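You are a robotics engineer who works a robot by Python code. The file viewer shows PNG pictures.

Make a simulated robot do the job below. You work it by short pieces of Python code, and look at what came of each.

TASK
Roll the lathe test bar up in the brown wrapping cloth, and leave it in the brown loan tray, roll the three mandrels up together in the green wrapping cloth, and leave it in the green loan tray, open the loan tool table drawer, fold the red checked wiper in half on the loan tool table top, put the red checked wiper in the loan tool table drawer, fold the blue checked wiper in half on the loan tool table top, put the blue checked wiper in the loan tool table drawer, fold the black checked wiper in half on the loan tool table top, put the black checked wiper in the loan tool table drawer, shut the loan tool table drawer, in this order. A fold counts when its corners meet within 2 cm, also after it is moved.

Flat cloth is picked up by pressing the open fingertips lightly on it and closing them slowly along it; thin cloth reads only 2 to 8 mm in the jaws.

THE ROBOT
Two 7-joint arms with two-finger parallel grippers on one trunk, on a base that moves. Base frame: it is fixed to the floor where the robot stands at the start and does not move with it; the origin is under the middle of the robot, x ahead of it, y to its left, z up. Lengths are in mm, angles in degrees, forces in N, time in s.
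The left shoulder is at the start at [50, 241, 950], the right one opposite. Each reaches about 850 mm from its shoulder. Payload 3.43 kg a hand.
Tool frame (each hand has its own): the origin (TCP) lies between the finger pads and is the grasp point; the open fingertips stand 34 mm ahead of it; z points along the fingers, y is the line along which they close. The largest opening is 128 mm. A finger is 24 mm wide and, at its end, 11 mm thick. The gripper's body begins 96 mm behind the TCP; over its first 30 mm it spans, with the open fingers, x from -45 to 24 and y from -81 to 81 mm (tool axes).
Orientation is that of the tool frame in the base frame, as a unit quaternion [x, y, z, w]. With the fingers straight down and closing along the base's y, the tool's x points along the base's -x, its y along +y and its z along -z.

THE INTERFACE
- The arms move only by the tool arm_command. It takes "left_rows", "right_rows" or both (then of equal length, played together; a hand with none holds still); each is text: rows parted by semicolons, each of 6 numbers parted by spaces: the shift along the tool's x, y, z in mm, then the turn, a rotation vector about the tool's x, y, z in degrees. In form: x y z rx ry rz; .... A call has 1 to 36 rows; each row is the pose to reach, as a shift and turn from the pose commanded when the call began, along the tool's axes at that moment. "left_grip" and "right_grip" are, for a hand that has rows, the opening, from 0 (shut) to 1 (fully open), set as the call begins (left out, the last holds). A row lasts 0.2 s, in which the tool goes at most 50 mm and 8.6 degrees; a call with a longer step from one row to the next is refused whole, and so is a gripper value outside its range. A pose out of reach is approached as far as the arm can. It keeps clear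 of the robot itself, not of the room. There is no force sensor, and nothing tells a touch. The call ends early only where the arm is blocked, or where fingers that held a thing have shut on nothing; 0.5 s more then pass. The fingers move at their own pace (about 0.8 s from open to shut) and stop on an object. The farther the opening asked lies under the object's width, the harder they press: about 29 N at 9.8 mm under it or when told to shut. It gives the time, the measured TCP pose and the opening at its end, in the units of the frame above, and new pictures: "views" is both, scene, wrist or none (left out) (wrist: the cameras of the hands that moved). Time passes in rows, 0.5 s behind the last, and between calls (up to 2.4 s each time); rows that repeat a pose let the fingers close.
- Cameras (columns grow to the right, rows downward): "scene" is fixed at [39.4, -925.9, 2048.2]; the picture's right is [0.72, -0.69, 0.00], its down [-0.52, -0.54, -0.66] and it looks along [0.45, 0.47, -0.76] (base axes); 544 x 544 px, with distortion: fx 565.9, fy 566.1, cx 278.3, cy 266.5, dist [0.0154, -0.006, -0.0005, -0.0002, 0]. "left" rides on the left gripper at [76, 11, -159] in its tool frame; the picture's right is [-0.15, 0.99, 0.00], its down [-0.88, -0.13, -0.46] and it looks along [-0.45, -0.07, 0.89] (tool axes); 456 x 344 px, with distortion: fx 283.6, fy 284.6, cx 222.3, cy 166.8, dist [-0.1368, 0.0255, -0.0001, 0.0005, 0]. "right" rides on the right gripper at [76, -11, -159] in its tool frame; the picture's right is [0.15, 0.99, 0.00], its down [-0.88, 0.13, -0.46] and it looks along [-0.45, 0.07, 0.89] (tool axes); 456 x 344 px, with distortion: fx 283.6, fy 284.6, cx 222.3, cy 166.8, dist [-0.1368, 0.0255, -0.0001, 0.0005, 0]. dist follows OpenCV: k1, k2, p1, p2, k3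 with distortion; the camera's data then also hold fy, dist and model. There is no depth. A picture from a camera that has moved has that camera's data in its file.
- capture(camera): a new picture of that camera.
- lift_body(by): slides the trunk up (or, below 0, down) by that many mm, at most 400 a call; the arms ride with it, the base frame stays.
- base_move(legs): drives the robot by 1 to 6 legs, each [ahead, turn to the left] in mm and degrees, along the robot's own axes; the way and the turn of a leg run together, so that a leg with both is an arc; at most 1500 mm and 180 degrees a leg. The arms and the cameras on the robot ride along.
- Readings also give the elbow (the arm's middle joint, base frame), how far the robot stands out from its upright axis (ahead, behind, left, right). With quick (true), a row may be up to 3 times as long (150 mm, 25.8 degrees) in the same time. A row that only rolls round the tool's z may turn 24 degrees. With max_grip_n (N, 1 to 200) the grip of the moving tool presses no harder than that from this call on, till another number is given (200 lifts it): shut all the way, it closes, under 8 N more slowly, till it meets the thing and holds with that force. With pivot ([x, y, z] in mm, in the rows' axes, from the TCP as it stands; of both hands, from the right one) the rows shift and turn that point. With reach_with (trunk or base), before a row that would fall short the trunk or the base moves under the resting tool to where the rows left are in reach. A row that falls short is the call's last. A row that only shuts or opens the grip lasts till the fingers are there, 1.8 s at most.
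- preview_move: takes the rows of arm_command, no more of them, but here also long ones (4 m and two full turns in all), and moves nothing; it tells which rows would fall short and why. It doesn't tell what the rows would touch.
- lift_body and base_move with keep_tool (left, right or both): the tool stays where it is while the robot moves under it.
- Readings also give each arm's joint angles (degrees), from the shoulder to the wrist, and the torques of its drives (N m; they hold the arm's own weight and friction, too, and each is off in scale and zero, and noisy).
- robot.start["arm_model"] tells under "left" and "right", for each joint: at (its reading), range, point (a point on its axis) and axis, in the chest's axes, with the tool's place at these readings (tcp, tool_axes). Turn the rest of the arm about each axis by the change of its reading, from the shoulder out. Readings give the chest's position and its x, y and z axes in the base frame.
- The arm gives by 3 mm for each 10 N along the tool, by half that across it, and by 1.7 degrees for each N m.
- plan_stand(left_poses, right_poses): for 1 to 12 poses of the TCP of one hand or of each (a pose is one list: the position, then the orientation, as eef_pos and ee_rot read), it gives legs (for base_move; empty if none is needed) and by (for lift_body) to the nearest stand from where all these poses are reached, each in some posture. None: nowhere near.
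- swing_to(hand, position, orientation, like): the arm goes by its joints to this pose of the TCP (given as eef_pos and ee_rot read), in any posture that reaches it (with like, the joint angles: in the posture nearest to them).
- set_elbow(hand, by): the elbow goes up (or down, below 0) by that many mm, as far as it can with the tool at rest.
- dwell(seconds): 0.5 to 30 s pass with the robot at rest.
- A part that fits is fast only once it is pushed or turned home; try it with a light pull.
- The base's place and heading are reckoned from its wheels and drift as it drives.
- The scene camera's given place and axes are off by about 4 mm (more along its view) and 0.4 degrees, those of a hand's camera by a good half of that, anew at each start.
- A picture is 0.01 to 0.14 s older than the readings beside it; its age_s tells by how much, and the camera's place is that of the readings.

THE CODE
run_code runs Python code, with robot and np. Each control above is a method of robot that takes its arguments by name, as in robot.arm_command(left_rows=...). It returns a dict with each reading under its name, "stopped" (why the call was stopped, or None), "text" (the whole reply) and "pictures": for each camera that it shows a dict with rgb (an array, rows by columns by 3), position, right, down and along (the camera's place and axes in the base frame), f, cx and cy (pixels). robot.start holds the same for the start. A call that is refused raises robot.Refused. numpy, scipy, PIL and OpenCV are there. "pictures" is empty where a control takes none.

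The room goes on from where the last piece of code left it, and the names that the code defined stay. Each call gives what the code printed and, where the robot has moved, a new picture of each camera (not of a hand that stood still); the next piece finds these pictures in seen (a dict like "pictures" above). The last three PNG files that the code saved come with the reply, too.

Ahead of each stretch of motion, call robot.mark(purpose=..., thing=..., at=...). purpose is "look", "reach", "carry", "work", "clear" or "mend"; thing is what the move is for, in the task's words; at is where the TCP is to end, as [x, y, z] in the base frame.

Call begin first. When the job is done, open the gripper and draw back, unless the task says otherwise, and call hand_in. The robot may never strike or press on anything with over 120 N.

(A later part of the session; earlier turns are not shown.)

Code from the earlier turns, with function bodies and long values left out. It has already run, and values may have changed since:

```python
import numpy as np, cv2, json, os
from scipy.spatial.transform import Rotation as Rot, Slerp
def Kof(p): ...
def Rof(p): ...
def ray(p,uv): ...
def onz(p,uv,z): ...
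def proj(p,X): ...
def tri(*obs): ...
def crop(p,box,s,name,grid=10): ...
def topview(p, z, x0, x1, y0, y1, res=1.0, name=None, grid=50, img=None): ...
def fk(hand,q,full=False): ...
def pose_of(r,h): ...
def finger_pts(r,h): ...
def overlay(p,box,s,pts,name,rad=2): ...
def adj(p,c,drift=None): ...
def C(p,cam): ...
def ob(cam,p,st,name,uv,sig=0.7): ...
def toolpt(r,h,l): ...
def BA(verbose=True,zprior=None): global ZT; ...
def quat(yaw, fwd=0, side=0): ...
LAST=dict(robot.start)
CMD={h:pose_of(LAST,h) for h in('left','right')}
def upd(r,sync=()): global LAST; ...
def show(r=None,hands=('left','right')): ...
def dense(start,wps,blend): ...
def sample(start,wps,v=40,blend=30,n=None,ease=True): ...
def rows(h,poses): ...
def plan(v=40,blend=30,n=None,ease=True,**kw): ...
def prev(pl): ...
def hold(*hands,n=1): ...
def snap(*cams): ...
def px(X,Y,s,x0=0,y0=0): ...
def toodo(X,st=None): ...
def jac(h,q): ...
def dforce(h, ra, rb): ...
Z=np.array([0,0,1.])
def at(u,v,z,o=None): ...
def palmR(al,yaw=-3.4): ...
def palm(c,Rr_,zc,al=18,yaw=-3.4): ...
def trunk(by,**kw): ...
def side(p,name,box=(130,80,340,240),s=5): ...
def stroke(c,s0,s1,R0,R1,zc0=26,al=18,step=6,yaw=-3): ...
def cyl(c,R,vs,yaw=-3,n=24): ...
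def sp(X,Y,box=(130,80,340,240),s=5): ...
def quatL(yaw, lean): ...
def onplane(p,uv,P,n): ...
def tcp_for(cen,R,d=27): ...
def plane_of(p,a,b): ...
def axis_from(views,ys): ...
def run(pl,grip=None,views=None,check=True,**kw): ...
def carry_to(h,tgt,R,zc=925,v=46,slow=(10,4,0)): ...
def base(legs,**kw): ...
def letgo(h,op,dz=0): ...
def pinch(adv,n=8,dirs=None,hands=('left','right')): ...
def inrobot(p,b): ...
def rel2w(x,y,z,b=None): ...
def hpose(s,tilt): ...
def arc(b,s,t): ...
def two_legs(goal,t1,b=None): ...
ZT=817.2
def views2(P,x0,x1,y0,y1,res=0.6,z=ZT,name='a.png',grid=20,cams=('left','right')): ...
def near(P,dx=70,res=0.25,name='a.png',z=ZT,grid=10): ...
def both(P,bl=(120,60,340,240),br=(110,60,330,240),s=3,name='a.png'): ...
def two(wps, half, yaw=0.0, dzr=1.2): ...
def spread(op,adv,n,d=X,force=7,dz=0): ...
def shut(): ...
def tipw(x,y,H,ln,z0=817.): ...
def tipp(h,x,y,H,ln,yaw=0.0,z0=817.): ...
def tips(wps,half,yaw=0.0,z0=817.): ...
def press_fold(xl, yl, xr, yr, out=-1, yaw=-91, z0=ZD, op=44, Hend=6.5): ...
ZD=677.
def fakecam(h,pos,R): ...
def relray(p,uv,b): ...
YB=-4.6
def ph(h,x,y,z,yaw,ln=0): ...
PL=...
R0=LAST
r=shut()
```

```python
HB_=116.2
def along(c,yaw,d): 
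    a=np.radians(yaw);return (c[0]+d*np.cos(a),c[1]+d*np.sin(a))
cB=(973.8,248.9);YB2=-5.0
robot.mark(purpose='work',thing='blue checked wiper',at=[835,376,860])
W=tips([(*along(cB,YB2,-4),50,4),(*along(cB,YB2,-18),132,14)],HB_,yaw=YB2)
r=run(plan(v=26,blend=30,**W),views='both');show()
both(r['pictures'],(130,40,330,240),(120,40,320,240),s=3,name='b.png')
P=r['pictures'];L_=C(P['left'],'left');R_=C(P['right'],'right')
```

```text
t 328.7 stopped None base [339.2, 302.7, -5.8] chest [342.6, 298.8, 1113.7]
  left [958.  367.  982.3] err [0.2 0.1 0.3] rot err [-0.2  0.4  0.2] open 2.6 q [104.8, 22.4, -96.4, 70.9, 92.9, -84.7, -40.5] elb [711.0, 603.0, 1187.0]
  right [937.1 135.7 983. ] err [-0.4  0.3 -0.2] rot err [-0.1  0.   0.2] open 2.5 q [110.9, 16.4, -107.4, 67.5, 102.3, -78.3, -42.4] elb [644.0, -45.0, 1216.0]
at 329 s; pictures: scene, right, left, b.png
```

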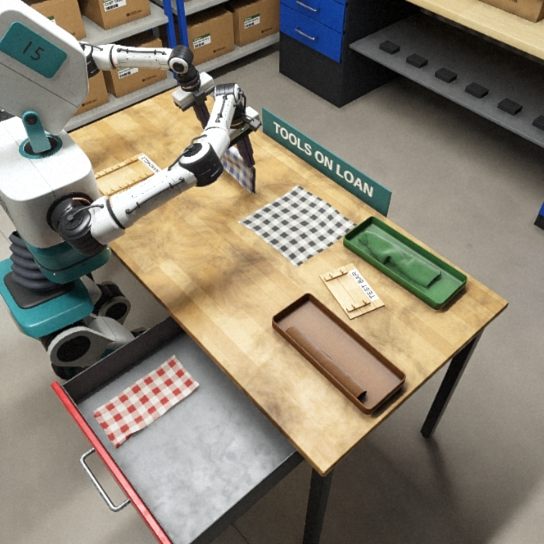

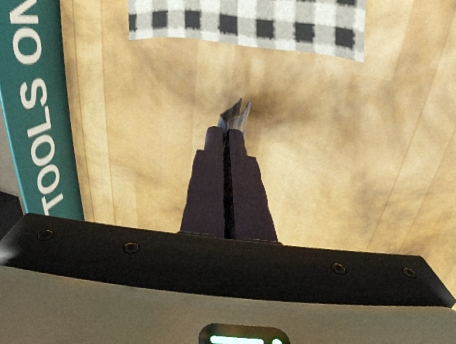

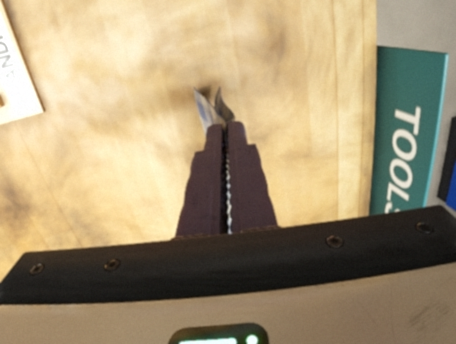

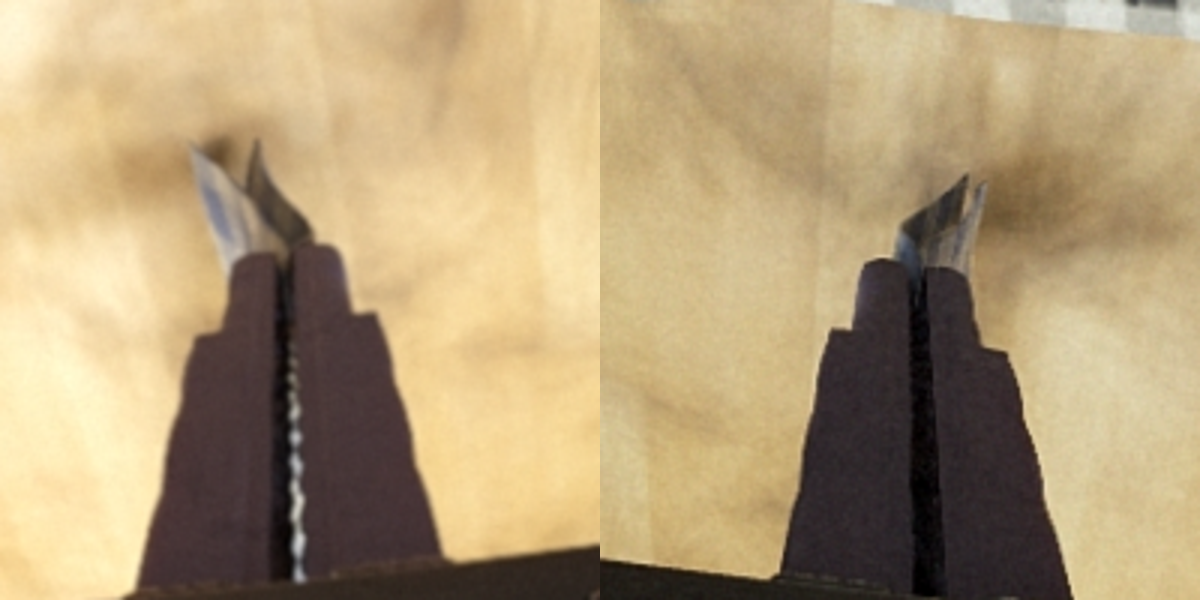

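```python
W=tips([(*along(cB,YB2,-30),118,21),(*along(cB,YB2,-75),99,24),(*along(cB,YB2,-143),28,25),(*along(cB,YB2,-155),12,25)],HB_,yaw=YB2)
r=run(plan(v=24,blend=15,**W),views='both');show()
P=r['pictures'];views2(P,780,990,90,430,res=0.45,grid=20,z=ZT+2)
both(P,(180,60,400,240),(60,60,280,240),s=3,name='b.png')
```

```text
t 332.1 stopped None base [339.3, 302.7, -5.8] chest [342.6, 298.8, 1113.1]
  left [815.1 379.  860.1] err [-0.1 -0.4  0.3] rot err [0.3 0.2 0.3] open 2.6 q [98.3, 37.0, -106.9, 120.9, 64.0, -75.5, 0.3] elb [691.0, 678.0, 1145.0]
  right [794.7 148.4 860.7] err [-0.2  0.5 -0.3] rot err [-0.2  0.2  0.1] open 2.5 q [110.2, 28.2, -119.6, 118.4, 69.7, -64.4, 4.8] elb [620.0, -104.0, 1201.0]
at 332 s; pictures: scene, right, left, a.png, b.png
```

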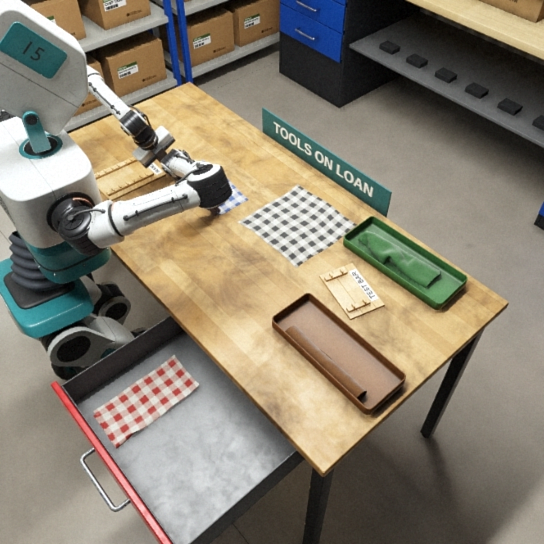

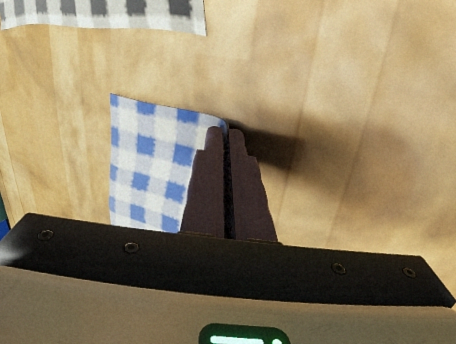

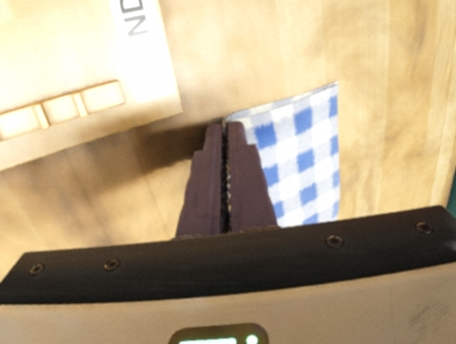

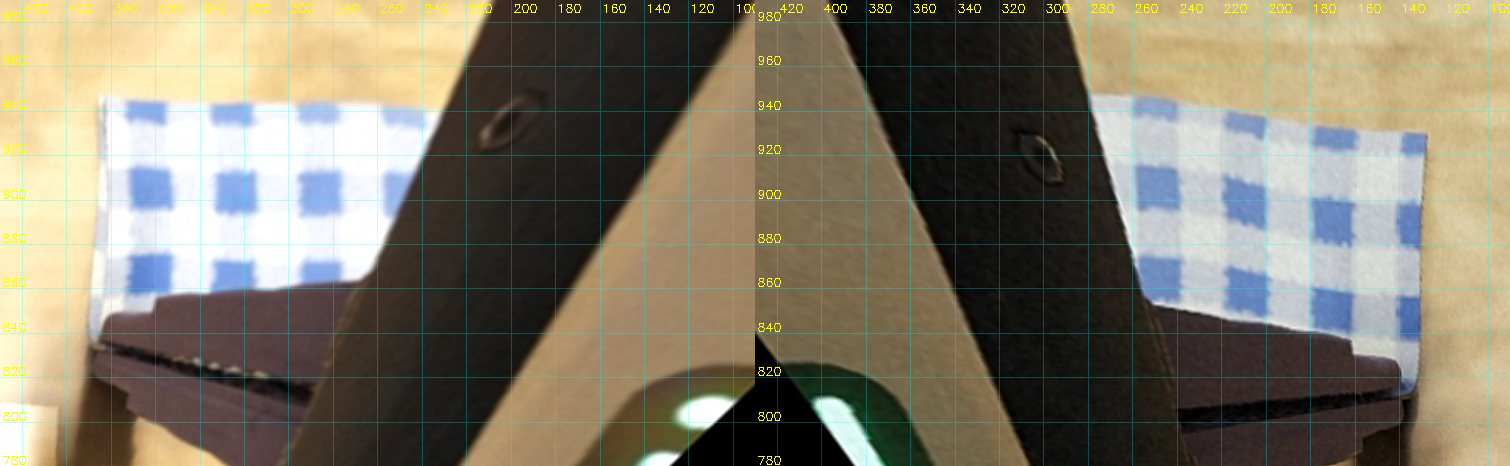

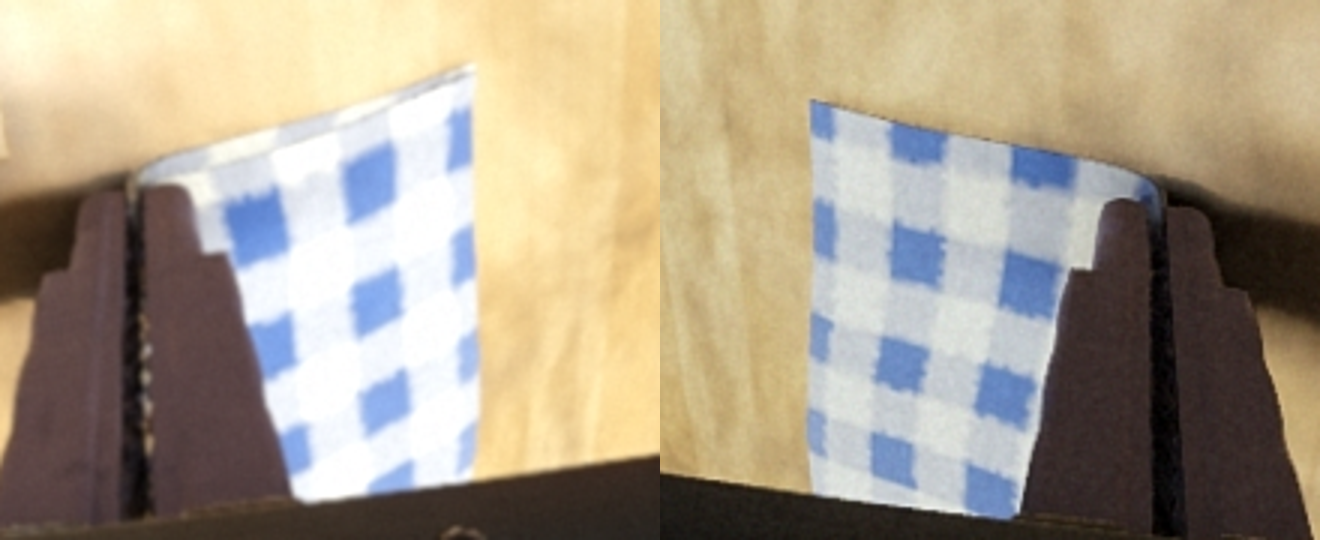

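```python
robot.mark(purpose='clear',thing='blue checked wiper',at=[815,379,893])
pl={h:[(CMD[h][0]+Z*2.5,CMD[h][1])] for h in ('left','right')}
run(pl,grip={'left':34,'right':34},max_grip_n=200,check=False)
W=tips([(*along(cB,YB2,-161),28,24),(*along(cB,YB2,-166),48,20)],HB_,yaw=YB2)
r=run(plan(v=24,blend=10,**W),views='both');show()
P=r['pictures'];views2(P,780,990,90,430,res=0.45,grid=20,z=ZT+2)
both(P,(170,60,390,240),(70,60,290,240),s=3,name='b.png')
crop(P['scene'],(190,160,270,230),12,'c.png',grid=0)
```

```text
t 333.9 stopped None base [339.2, 302.7, -5.8] chest [342.5, 298.9, 1113.1]
  left [807.1 379.8 897.1] err [ 0.1 -0.3  0.2] rot err [-0.2  0.   0.2] open 33.5 q [102.1, 37.9, -102.3, 119.4, 75.9, -78.6, -5.3] elb [686.0, 682.0, 1163.0]
  right [787.  148.8 898.7] err [0.3 0.2 0.6] rot err [-0.1 -0.1  0.1] open 34.5 q [114.0, 30.0, -115.2, 116.8, 82.3, -67.4, -3.5] elb [609.0, -111.0, 1218.0]
at 334 s; pictures: scene, right, left, a.png, b.png, c.png
```

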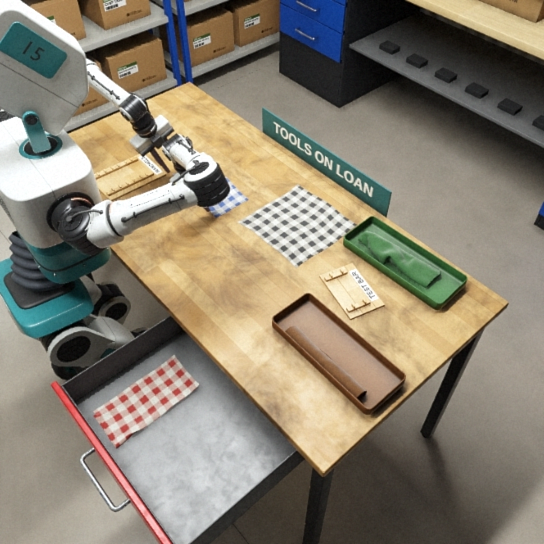

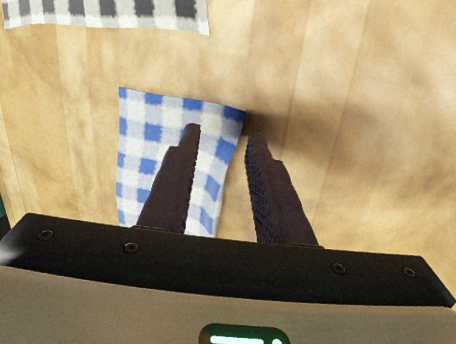

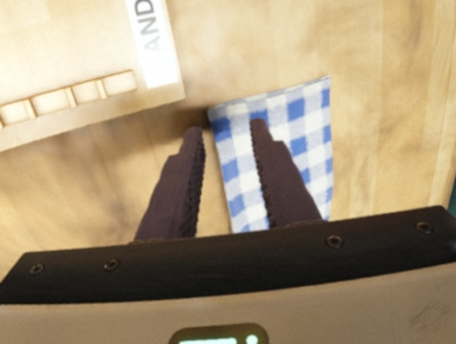

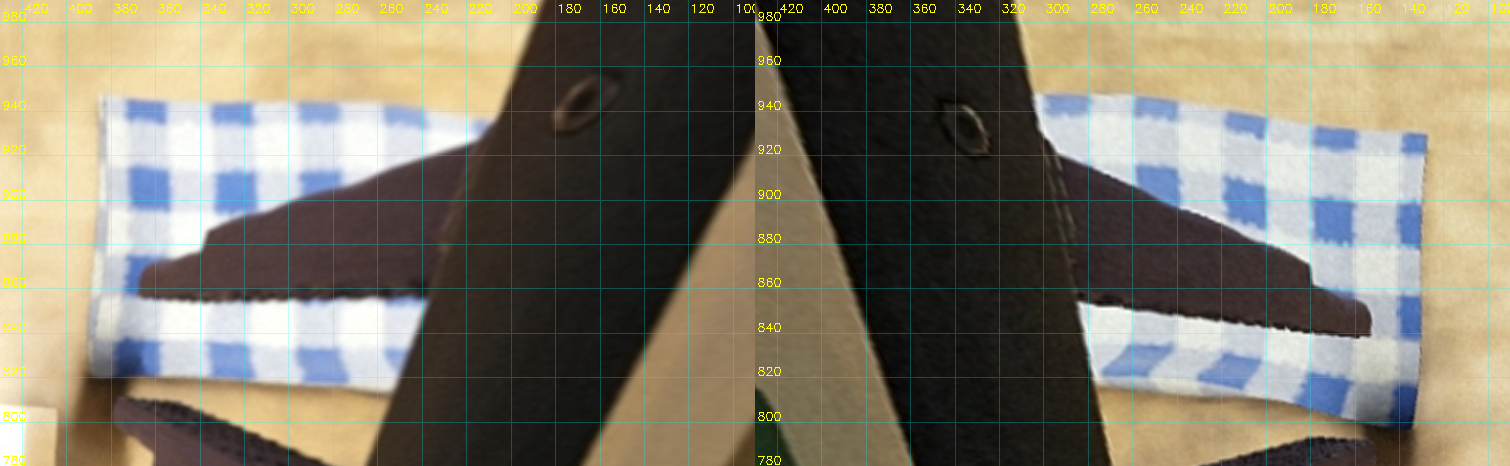

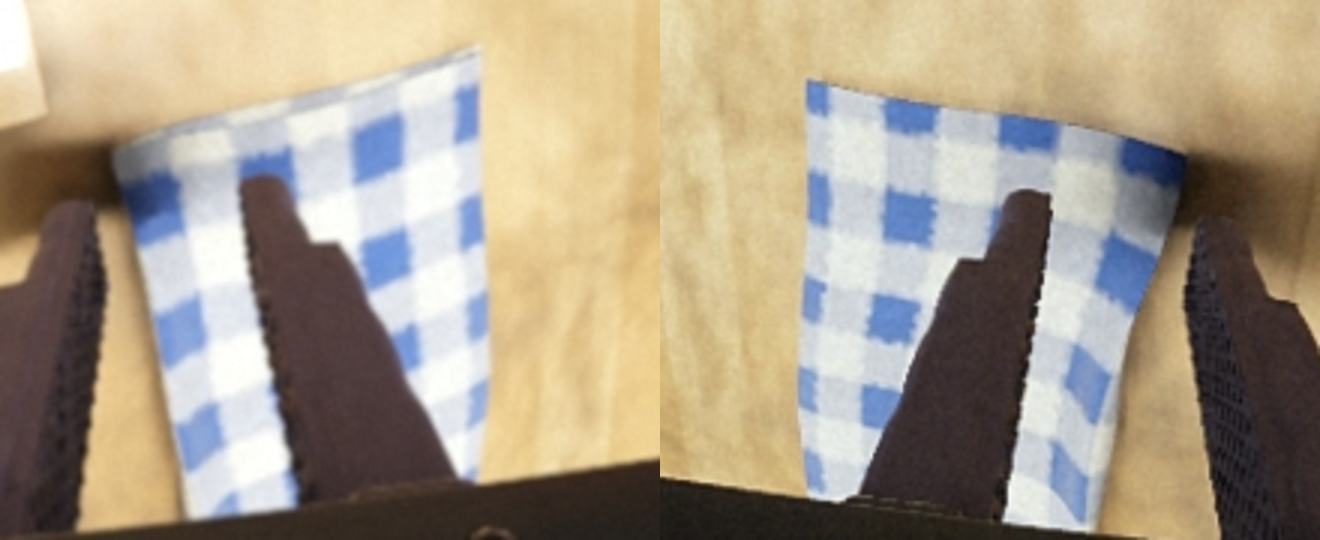

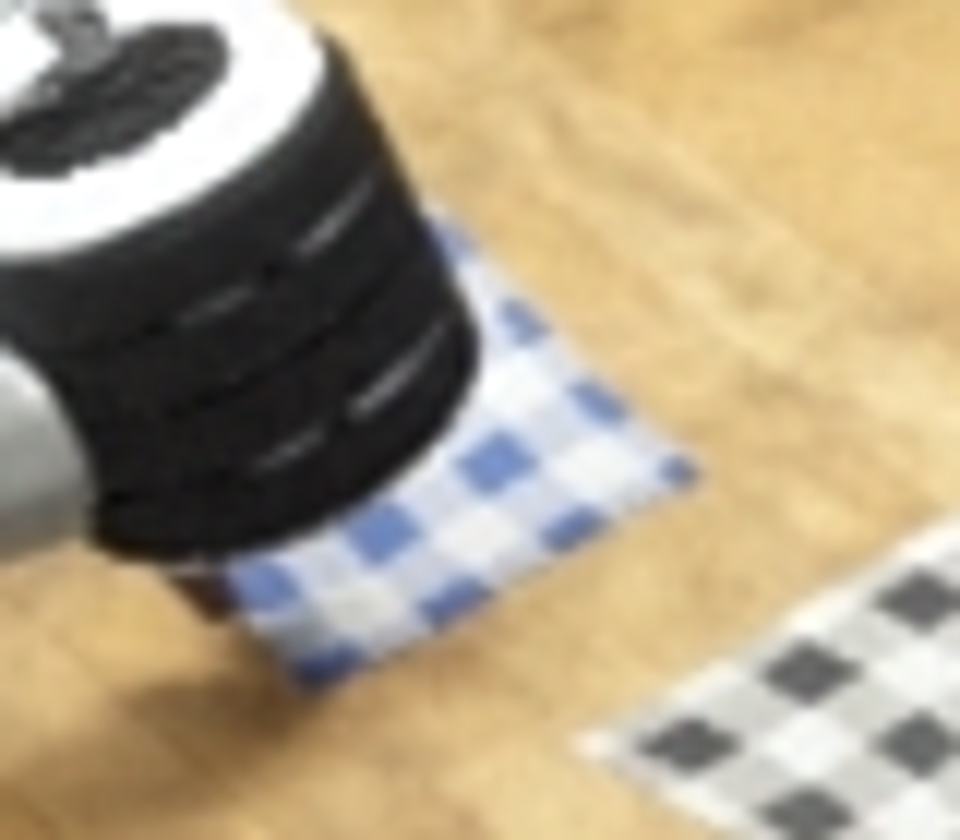

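```python
def regrip(c,half,yaw,sg,ln=25,dl=0,dr=0):
    # c: centre between the tips at the fold edge; sg=+1: the wiper's body lies ahead of the fingers
    def W(d,H):
        w=tips([(*along(c,yaw,sg*d),H,sg*ln)],half,yaw=yaw);u=Rot.from_euler('z',yaw,degrees=True).apply([1,0,0])
        return {'left':(w['left'][0][0]+u*dl,w['left'][0][1]),'right':(w['right'][0][0]+u*dr,w['right'][0][1])}
    a,b,e=W(-6,28),W(0,13.2),W(3,9)
    run(plan(v=22,blend=8,left=[a['left'],b['left']],right=[a['right'],b['right']]));show()
    run(hold('left','right'),grip={'left':17,'right':17},max_grip_n=20,check=False)
    r=run({h:[e[h]] for h in e},grip={'left':0,'right':0},max_grip_n=20,check=False)
    if max(LAST['left_opening'],LAST['right_opening'])>4: r=run(hold('left','right'),grip={'left':0,'right':0},max_grip_n=20,check=False)
    show();return r
robot.mark(purpose='reach',thing='blue checked wiper',at=[818,379,857])
cB2=along(cB,YB2,-155)
regrip(cB2,HB_,YB2,+1)
P=snap('left','right');both(P,(180,60,400,240),(60,60,280,240),s=3,name='b.png')
```

```text
t 334.8 stopped None base [339.2, 302.7, -5.8] chest [342.1, 298.9, 1113.8]
  left [815.2 379.5 861.7] err [-0.   0.1  0.7] rot err [0.1 0.2 0.4] open 33.5 q [98.7, 37.1, -107.2, 120.9, 64.3, -75.1, 0.4] elb [690.0, 678.0, 1147.0]
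  right [794.7 148.3 863.6] err [-0.2  0.4  1.4] rot err [-0.1 -0.   0.2] open 34.5 q [110.8, 28.2, -120.0, 118.5, 70.0, -63.9, 4.9] elb [619.0, -104.0, 1205.0]
t 337.8 stopped None base [339.2, 302.7, -5.8] chest [342.3, 298.9, 1113.8]
  left [818.4 378.7 857.5] err [ 0.2 -0.5  0.7] rot err [-0.2 -0.1  0.2] open 2.3 q [98.1, 37.0, -107.4, 120.4, 63.4, -74.5, 0.3] elb [691.0, 677.0, 1144.0]
  right [799.2 147.7 859.8] err [1.3 0.1 1.8] rot err [ 0.2 -0.1 -0.2] open 2.0 q [110.1, 28.2, -120.1, 117.7, 69.3, -63.5, 4.9] elb [620.0, -105.0, 1201.0]
at 338 s; pictures: scene, right, left, b.png
```

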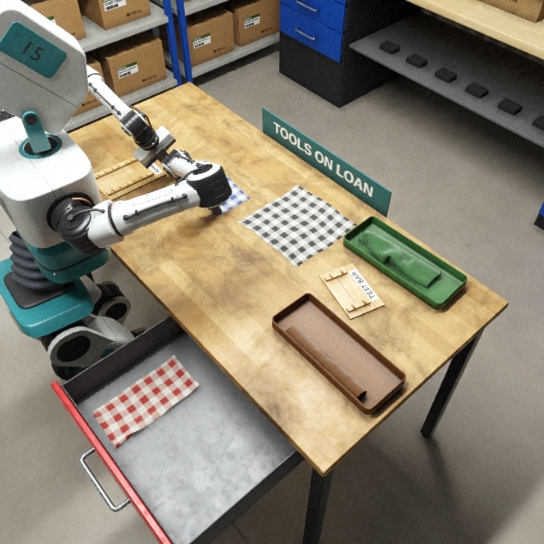

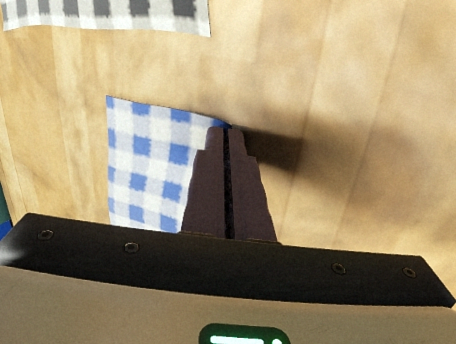

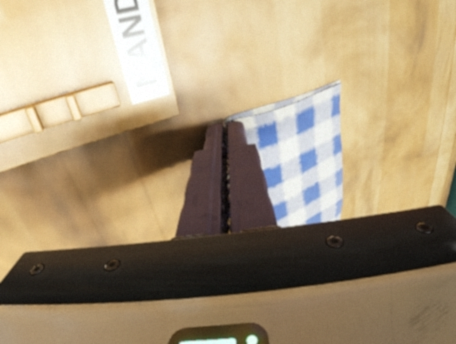

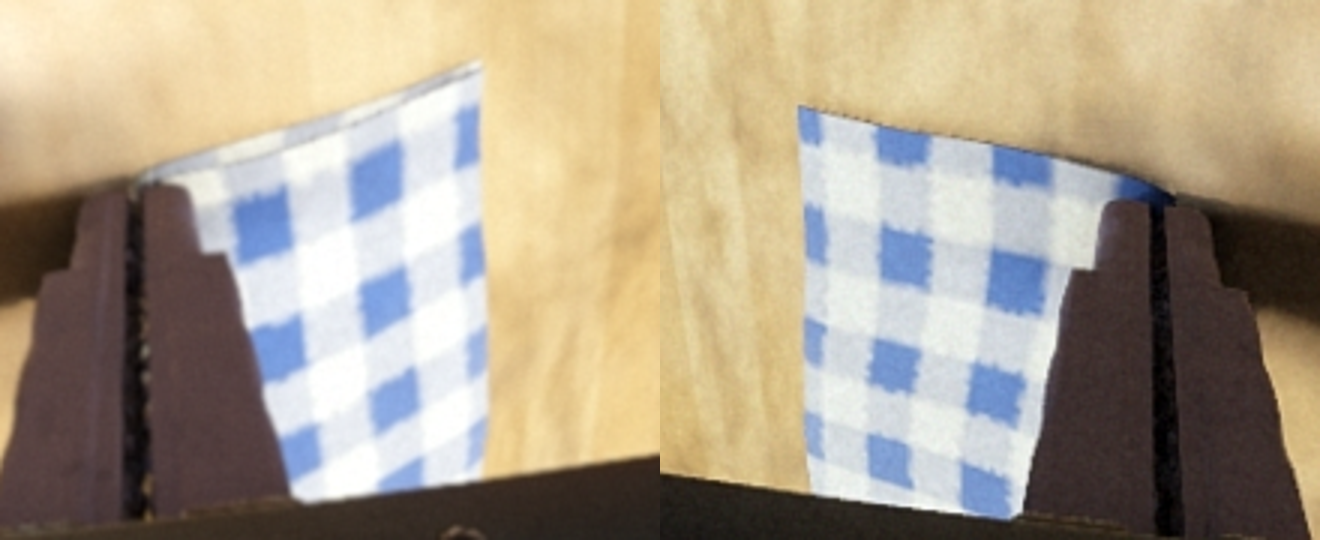

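```python
robot.mark(purpose='carry',thing='blue checked wiper',at=[430,-410,740])
hd=LAST['robot x, y, heading'][2];cp=rel2w(480,90,0);print(cp)
W=tips([(*along(cB2,YB2,15),70,22),(850,275,165,15),(cp[0],cp[1],185,12)],HB_-0.5,yaw=YB2)
r=run(plan(v=30,blend=40,**W),views='both');show()
P=r['pictures'];both(P,(160,50,290,180),(170,50,300,180),s=5,name='b.png');crop(P['scene'],(130,70,270,200),6,'c.png',grid=0)
```

```text
[825.8 343.7   0. ]
t 340.0 stopped None base [339.3, 302.7, -5.8] chest [342.6, 298.7, 1113.6]
  left [ 829.4  459.5 1035.2] err [ 0.5 -0.1 -0.1] rot err [ 0.1 -0.1 -0.1] open 2.3 q [114.8, 47.1, -92.9, 105.8, 99.9, -94.1, -30.4] elb [643.0, 725.0, 1206.9]
  right [ 809.3  228.8 1037. ] err [ 0.6 -0.3  0.5] rot err [-0.1 -0.1  0. ] open 2.0 q [122.6, 14.7, -102.7, 90.4, 109.9, -82.8, -18.7] elb [619.0, -32.0, 1274.0]
at 340 s; pictures: scene, right, left, b.png, c.png
```

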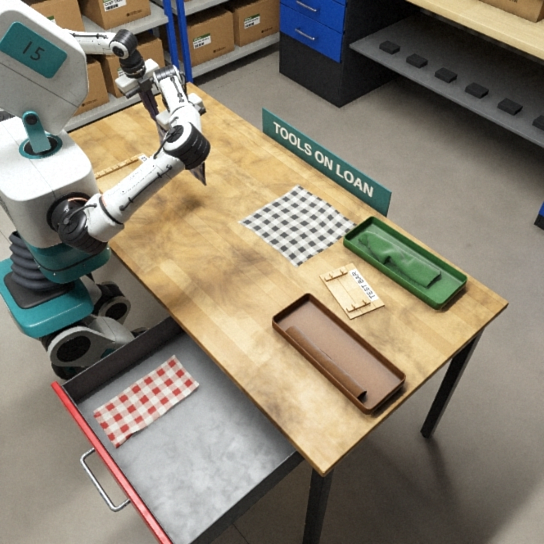

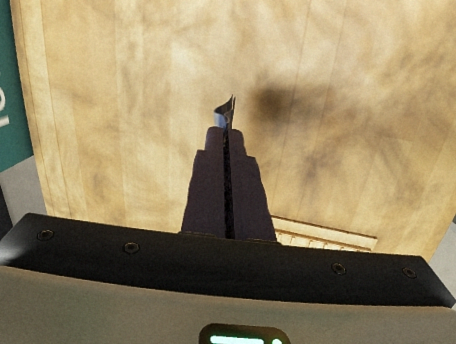

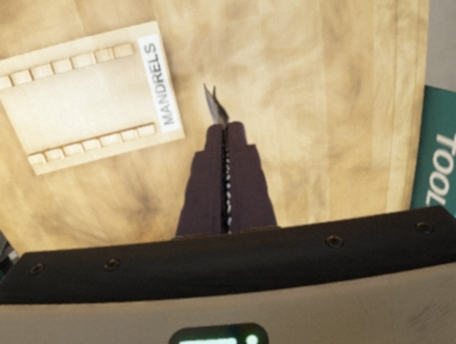

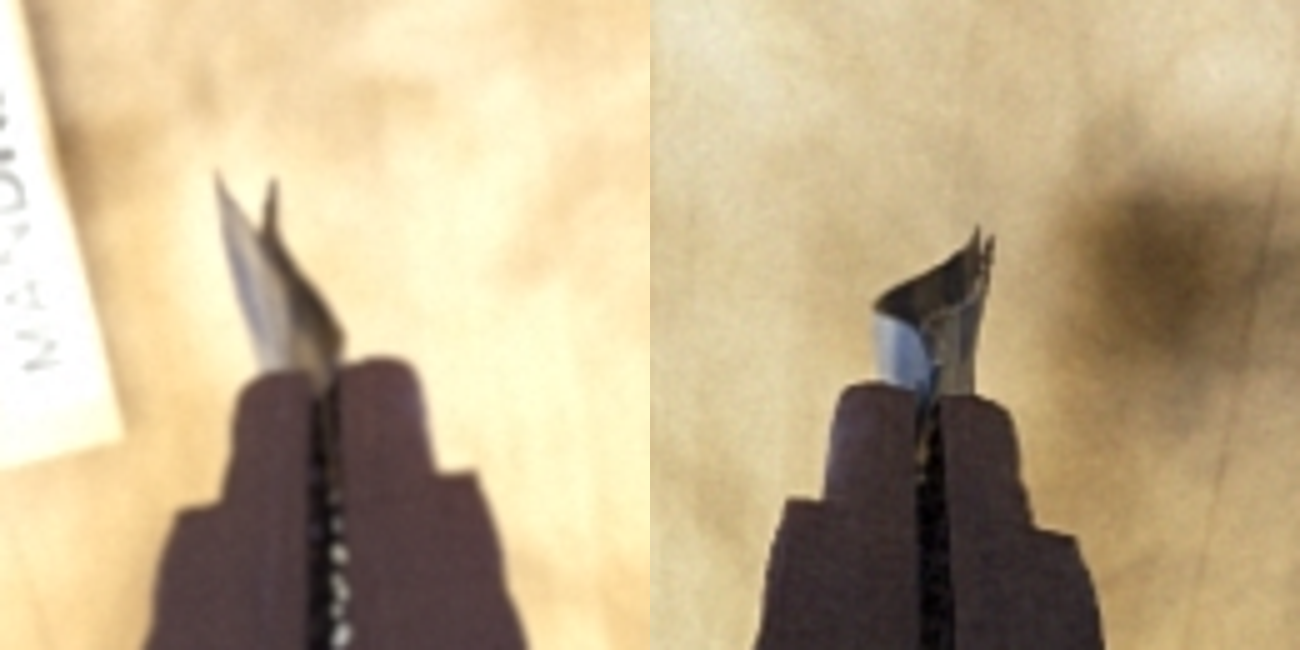

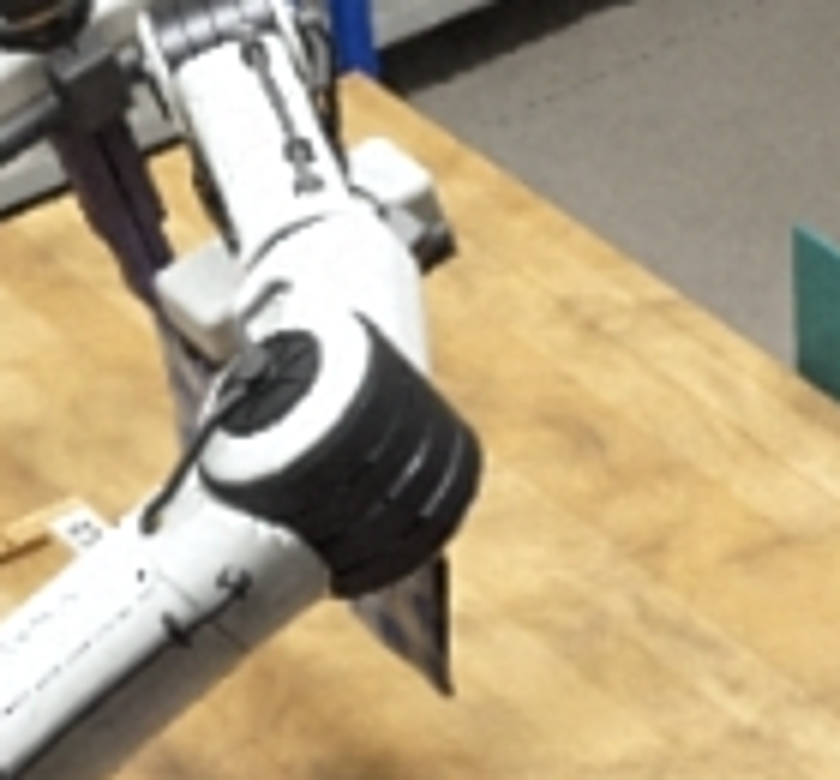

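```python
legs=two_legs([218,138,-91.5],-72);print(legs,arc(LAST['robot x, y, heading'],*legs[0]))
r=base(legs);print(r['text'][-160:])
PD=snap('left','right');crop(PD['left'],(0,0,456,344),2,'b.png',grid=50);crop(PD['right'],(0,0,456,344),2,'c.png',grid=50)
```

```text
[[-214.0, -72.0], [300.1, -13.7]] [190.1 436.1 -77.8]
t 347.6 stopped None base [219.6, 144.1, -91.4] chest [218.7, 142.9, 1113.6]
  left [ 418.5 -329.1 1035.3] err [0. 0. 0.] rot err [0. 0. 0.] open 2.3 q [114.7, 47.1, -92.8, 105.8, 99.9, -94.2, -30.3] elb [667.0, -122.0, 1207.0]
  right [ 187.2 -327.9 1036.6] err [0. 0. 0.] rot err [0. 0. 0.] open 2.0 q [122.5, 14.7, -102.6, 90.4, 109.9, -82.9, -18.3] elb [-89.0, -160.0, 1274.0]
 out: [520.0, 280.0, 520.0, 360.0]
chest position: [218.7, 142.9, 1113.6]
chest axes: [[-0.0218, -0.9998, -0.0002], [0.9998, -0.0218, 0.0], [0.0, -0.0002, 1.0]]
at 348 s; pictures: scene, right, left, b.png, c.png
```

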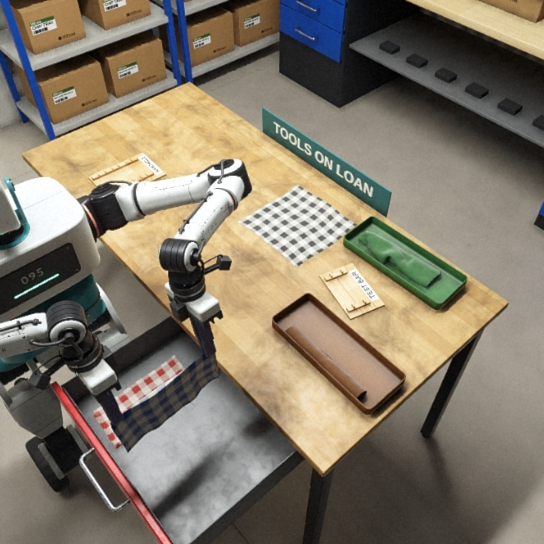

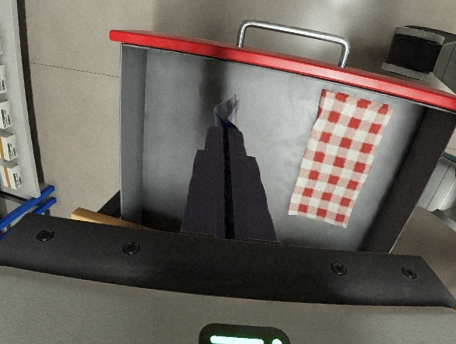

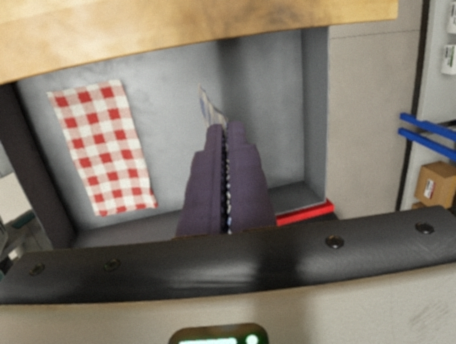

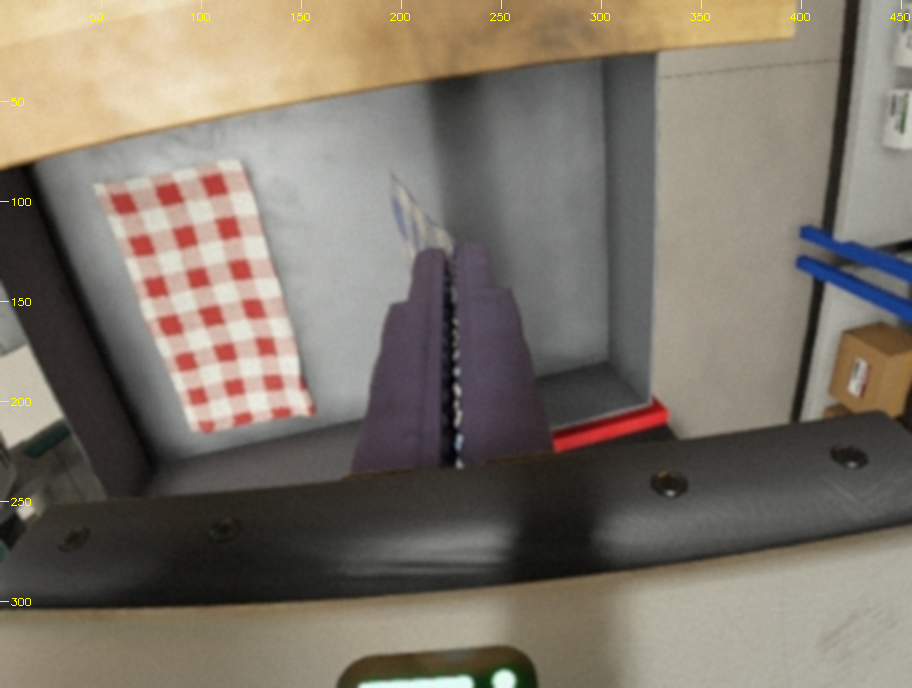

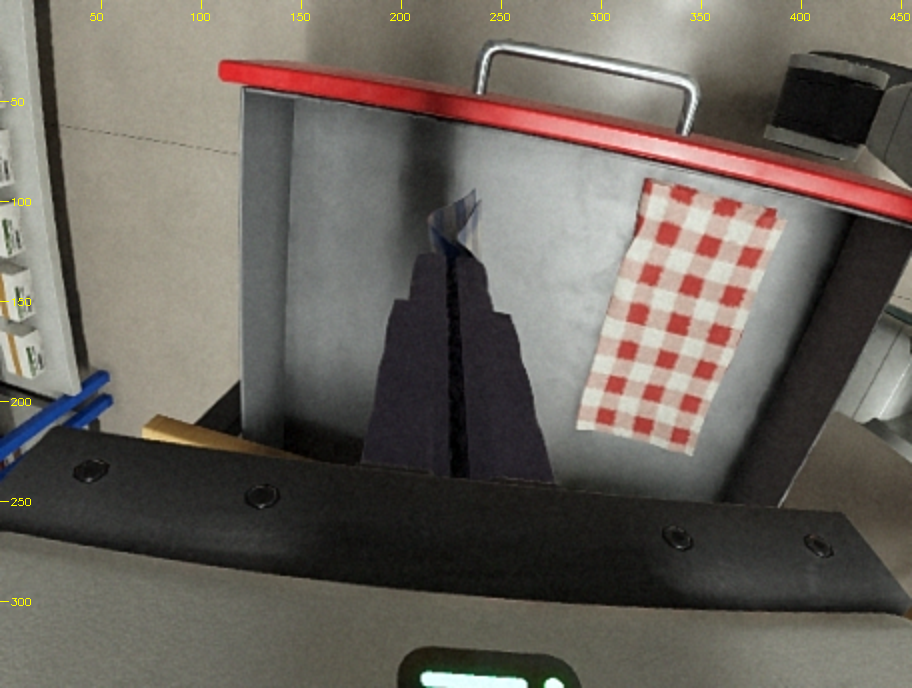

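```python
L_=C(PD['left'],'left');R_=C(PD['right'],'right')
print('far wall top',[onz(L_,uv,772)[:2].round() for uv in ((328,28),(324,199))],[onz(R_,uv,772)[:2].round() for uv in ((122,44),(122,210))])
print('far wall foot',[onz(L_,uv,ZD)[:2].round() for uv in ((301,30),(304,181))],[onz(R_,uv,ZD)[:2].round() for uv in ((146,50),(142,210))])
print('front wall top',[onz(R_,uv,772)[:2].round() for uv in ((122,44),(280,69),(450,113))])
print('table edge',[onz(L_,uv,817)[:2].round() for uv in ((5,83),(215,40),(390,19))])
print('red',[onz(L_,uv,680)[:2].round() for uv in ((46,92),(121,79),(158,205))],[onz(R_,uv,680)[:2].round() for uv in ((322,89),(288,214),(346,227))])
for z in (875,885,895): print('hem',z,onz(L_,(196,86),z).round(),onz(R_,(238,95),z).round())
print([ (pose_of(LAST,h)[0]+pose_of(LAST,h)[1].apply([0,0,34])).round() for h in ('left','right')])
crop(PD['right'],(310,180,370,240),14,'a.png',grid=0)
```

```text
far wall top [array([ 470., -554.]), array([ 162., -545.])] [array([ 152., -550.]), array([ 469., -555.])]
far wall foot [array([ 468., -555.]), array([ 152., -548.])] [array([ 167., -554.]), array([ 534., -557.])]
front wall top [array([ 152., -550.]), array([ 153., -304.]), array([162., -53.])]
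table edge [array([ 482., -106.]), array([ 478., -371.]), array([ 475., -630.])]
red [array([448., -95.]), array([ 440., -224.]), array([ 182., -224.])] [array([ 182., -226.]), array([ 447., -223.]), array([447., -97.])]
hem 875 [ 437. -332.  875.] [ 178. -345.  875.]
hem 885 [ 438. -332.  885.] [ 176. -344.  885.]
hem 895 [ 440. -331.  895.] [ 174. -343.  895.]
[array([ 419., -336., 1002.]), array([ 187., -335., 1003.])]
at 348 s; pictures: a.png
```

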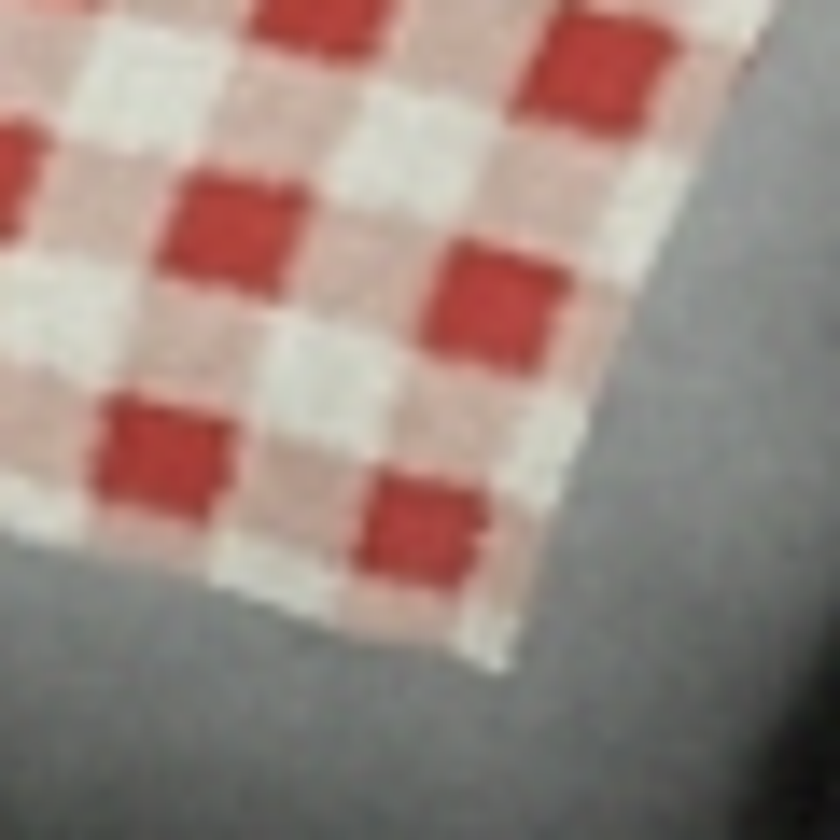

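```python
W=tips([(308,-470,290,15),(310,-526,215,19),(310,-526,136,21),(311,-484,109,22),(312,-414,50,22),(312.5,-394,32,22)],HB_-0.5,yaw=-91,z0=ZD)
PL=plan(v=28,blend=22,**W);print([ (p[0]+p[1].apply([0,0,34])).round() for p in PL['left']])
r=run(PL,views='both');show()
P=r['pictures'];views2(P,150,490,-570,-330,res=0.5,grid=20,z=ZD+2)
both(P,(180,60,400,240),(60,60,280,240),s=3,name='b.png')
```

```text
[array([ 419., -350.,  999.]), array([ 420., -377.,  991.]), array([ 421., -404.,  984.]), array([ 422., -432.,  977.]), array([ 423., -459.,  970.]), array([ 424., -482.,  954.]), array([ 425., -499.,  932.]), array([ 425., -515.,  909.]), array([ 426., -527.,  884.]), array([ 426., -528.,  856.]), array([ 426., -528.,  828.]), array([ 426., -515.,  805.]), array([ 427., -492.,  789.]), array([ 427., -470.,  772.]), array([ 427., -449.,  755.]), array([ 428., -427.,  737.]), array([ 428., -406.,  718.]), array([ 428., -396.,  709.])]
t 353.6 stopped None base [219.6, 143.9, -91.4] chest [218.7, 142.9, 1113.5]
  left [ 428.6 -383.7  740.8] err [ 0.2 -0.4  0.3] rot err [0.2 0.  0.1] open 2.3 q [82.4, 45.6, -108.7, 102.2, 56.8, -58.5, -19.9] elb [662.0, -144.0, 1077.0]
  right [ 197.2 -379.   741.7] err [ 0.2  0.2 -0. ] rot err [ 0.1 -0.1 -0. ] open 2.0 q [95.2, 4.3, -126.0, 86.0, 72.2, -53.1, 3.0] elb [-37.0, -212.0, 1130.0]
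at 354 s; pictures: scene, right, left, a.png, b.png
```

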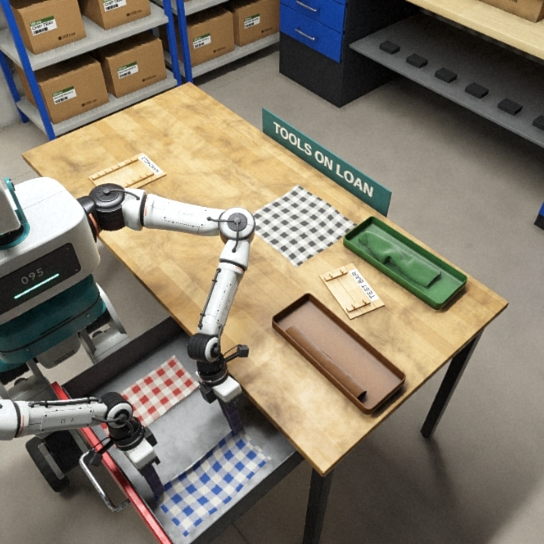

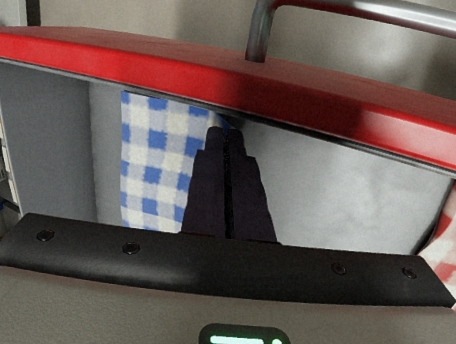

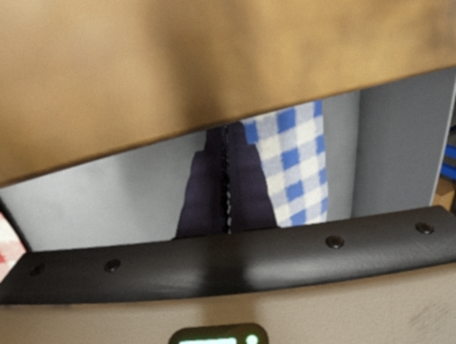

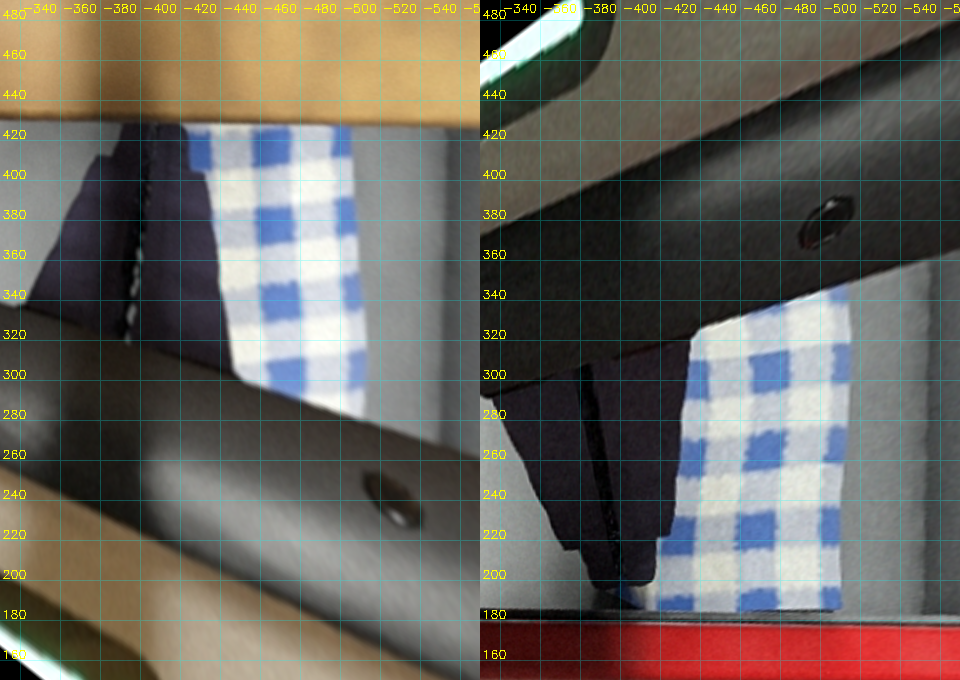

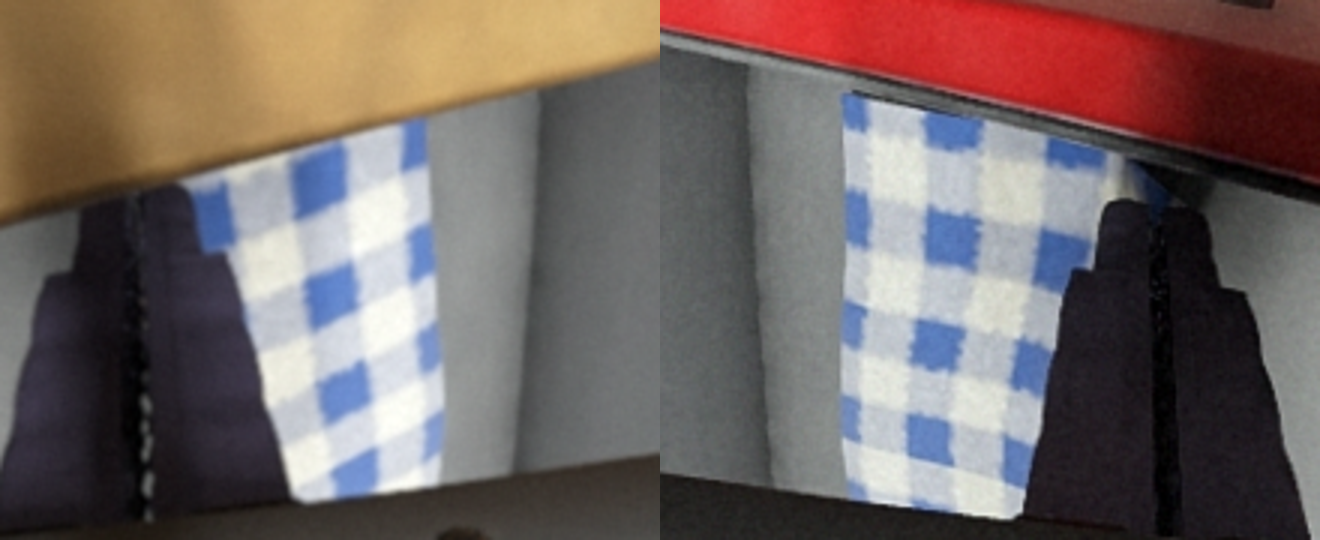

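```python
robot.mark(purpose='clear',thing='blue checked wiper',at=[428,-385,860])
run(hold('left','right'),grip={'left':44,'right':44},max_grip_n=200)
W=tips([(312.5,-384,70,19),(313,-385,150,4)],115,yaw=-91,z0=ZD)
r=run(plan(v=38,blend=30,**W),views='both');show()
P=r['pictures'];PBD=P;views2(P,150,490,-570,-330,res=0.4,grid=20,z=ZD+2)
crop(P['scene'],(140,410,290,544),7,'b.png',grid=0)
```

```text
t 356.2 stopped None base [219.6, 144.0, -91.4] chest [218.7, 142.9, 1113.9]
  left [ 428.  -385.2  861.2] err [-0.  -0.6  0.3] rot err [0.3 0.1 0.1] open 43.7 q [96.2, 41.0, -102.0, 90.2, 92.0, -79.6, -40.9] elb [642.0, -162.0, 1136.0]
  right [ 198.2 -380.   862.5] err [0.1 0.6 0.4] rot err [ 0.3 -0.   0.1] open 44.2 q [102.2, 6.4, -111.8, 73.3, 104.6, -72.7, -27.4] elb [-46.0, -206.0, 1172.0]
at 356 s; pictures: scene, right, left, a.png, b.png
```

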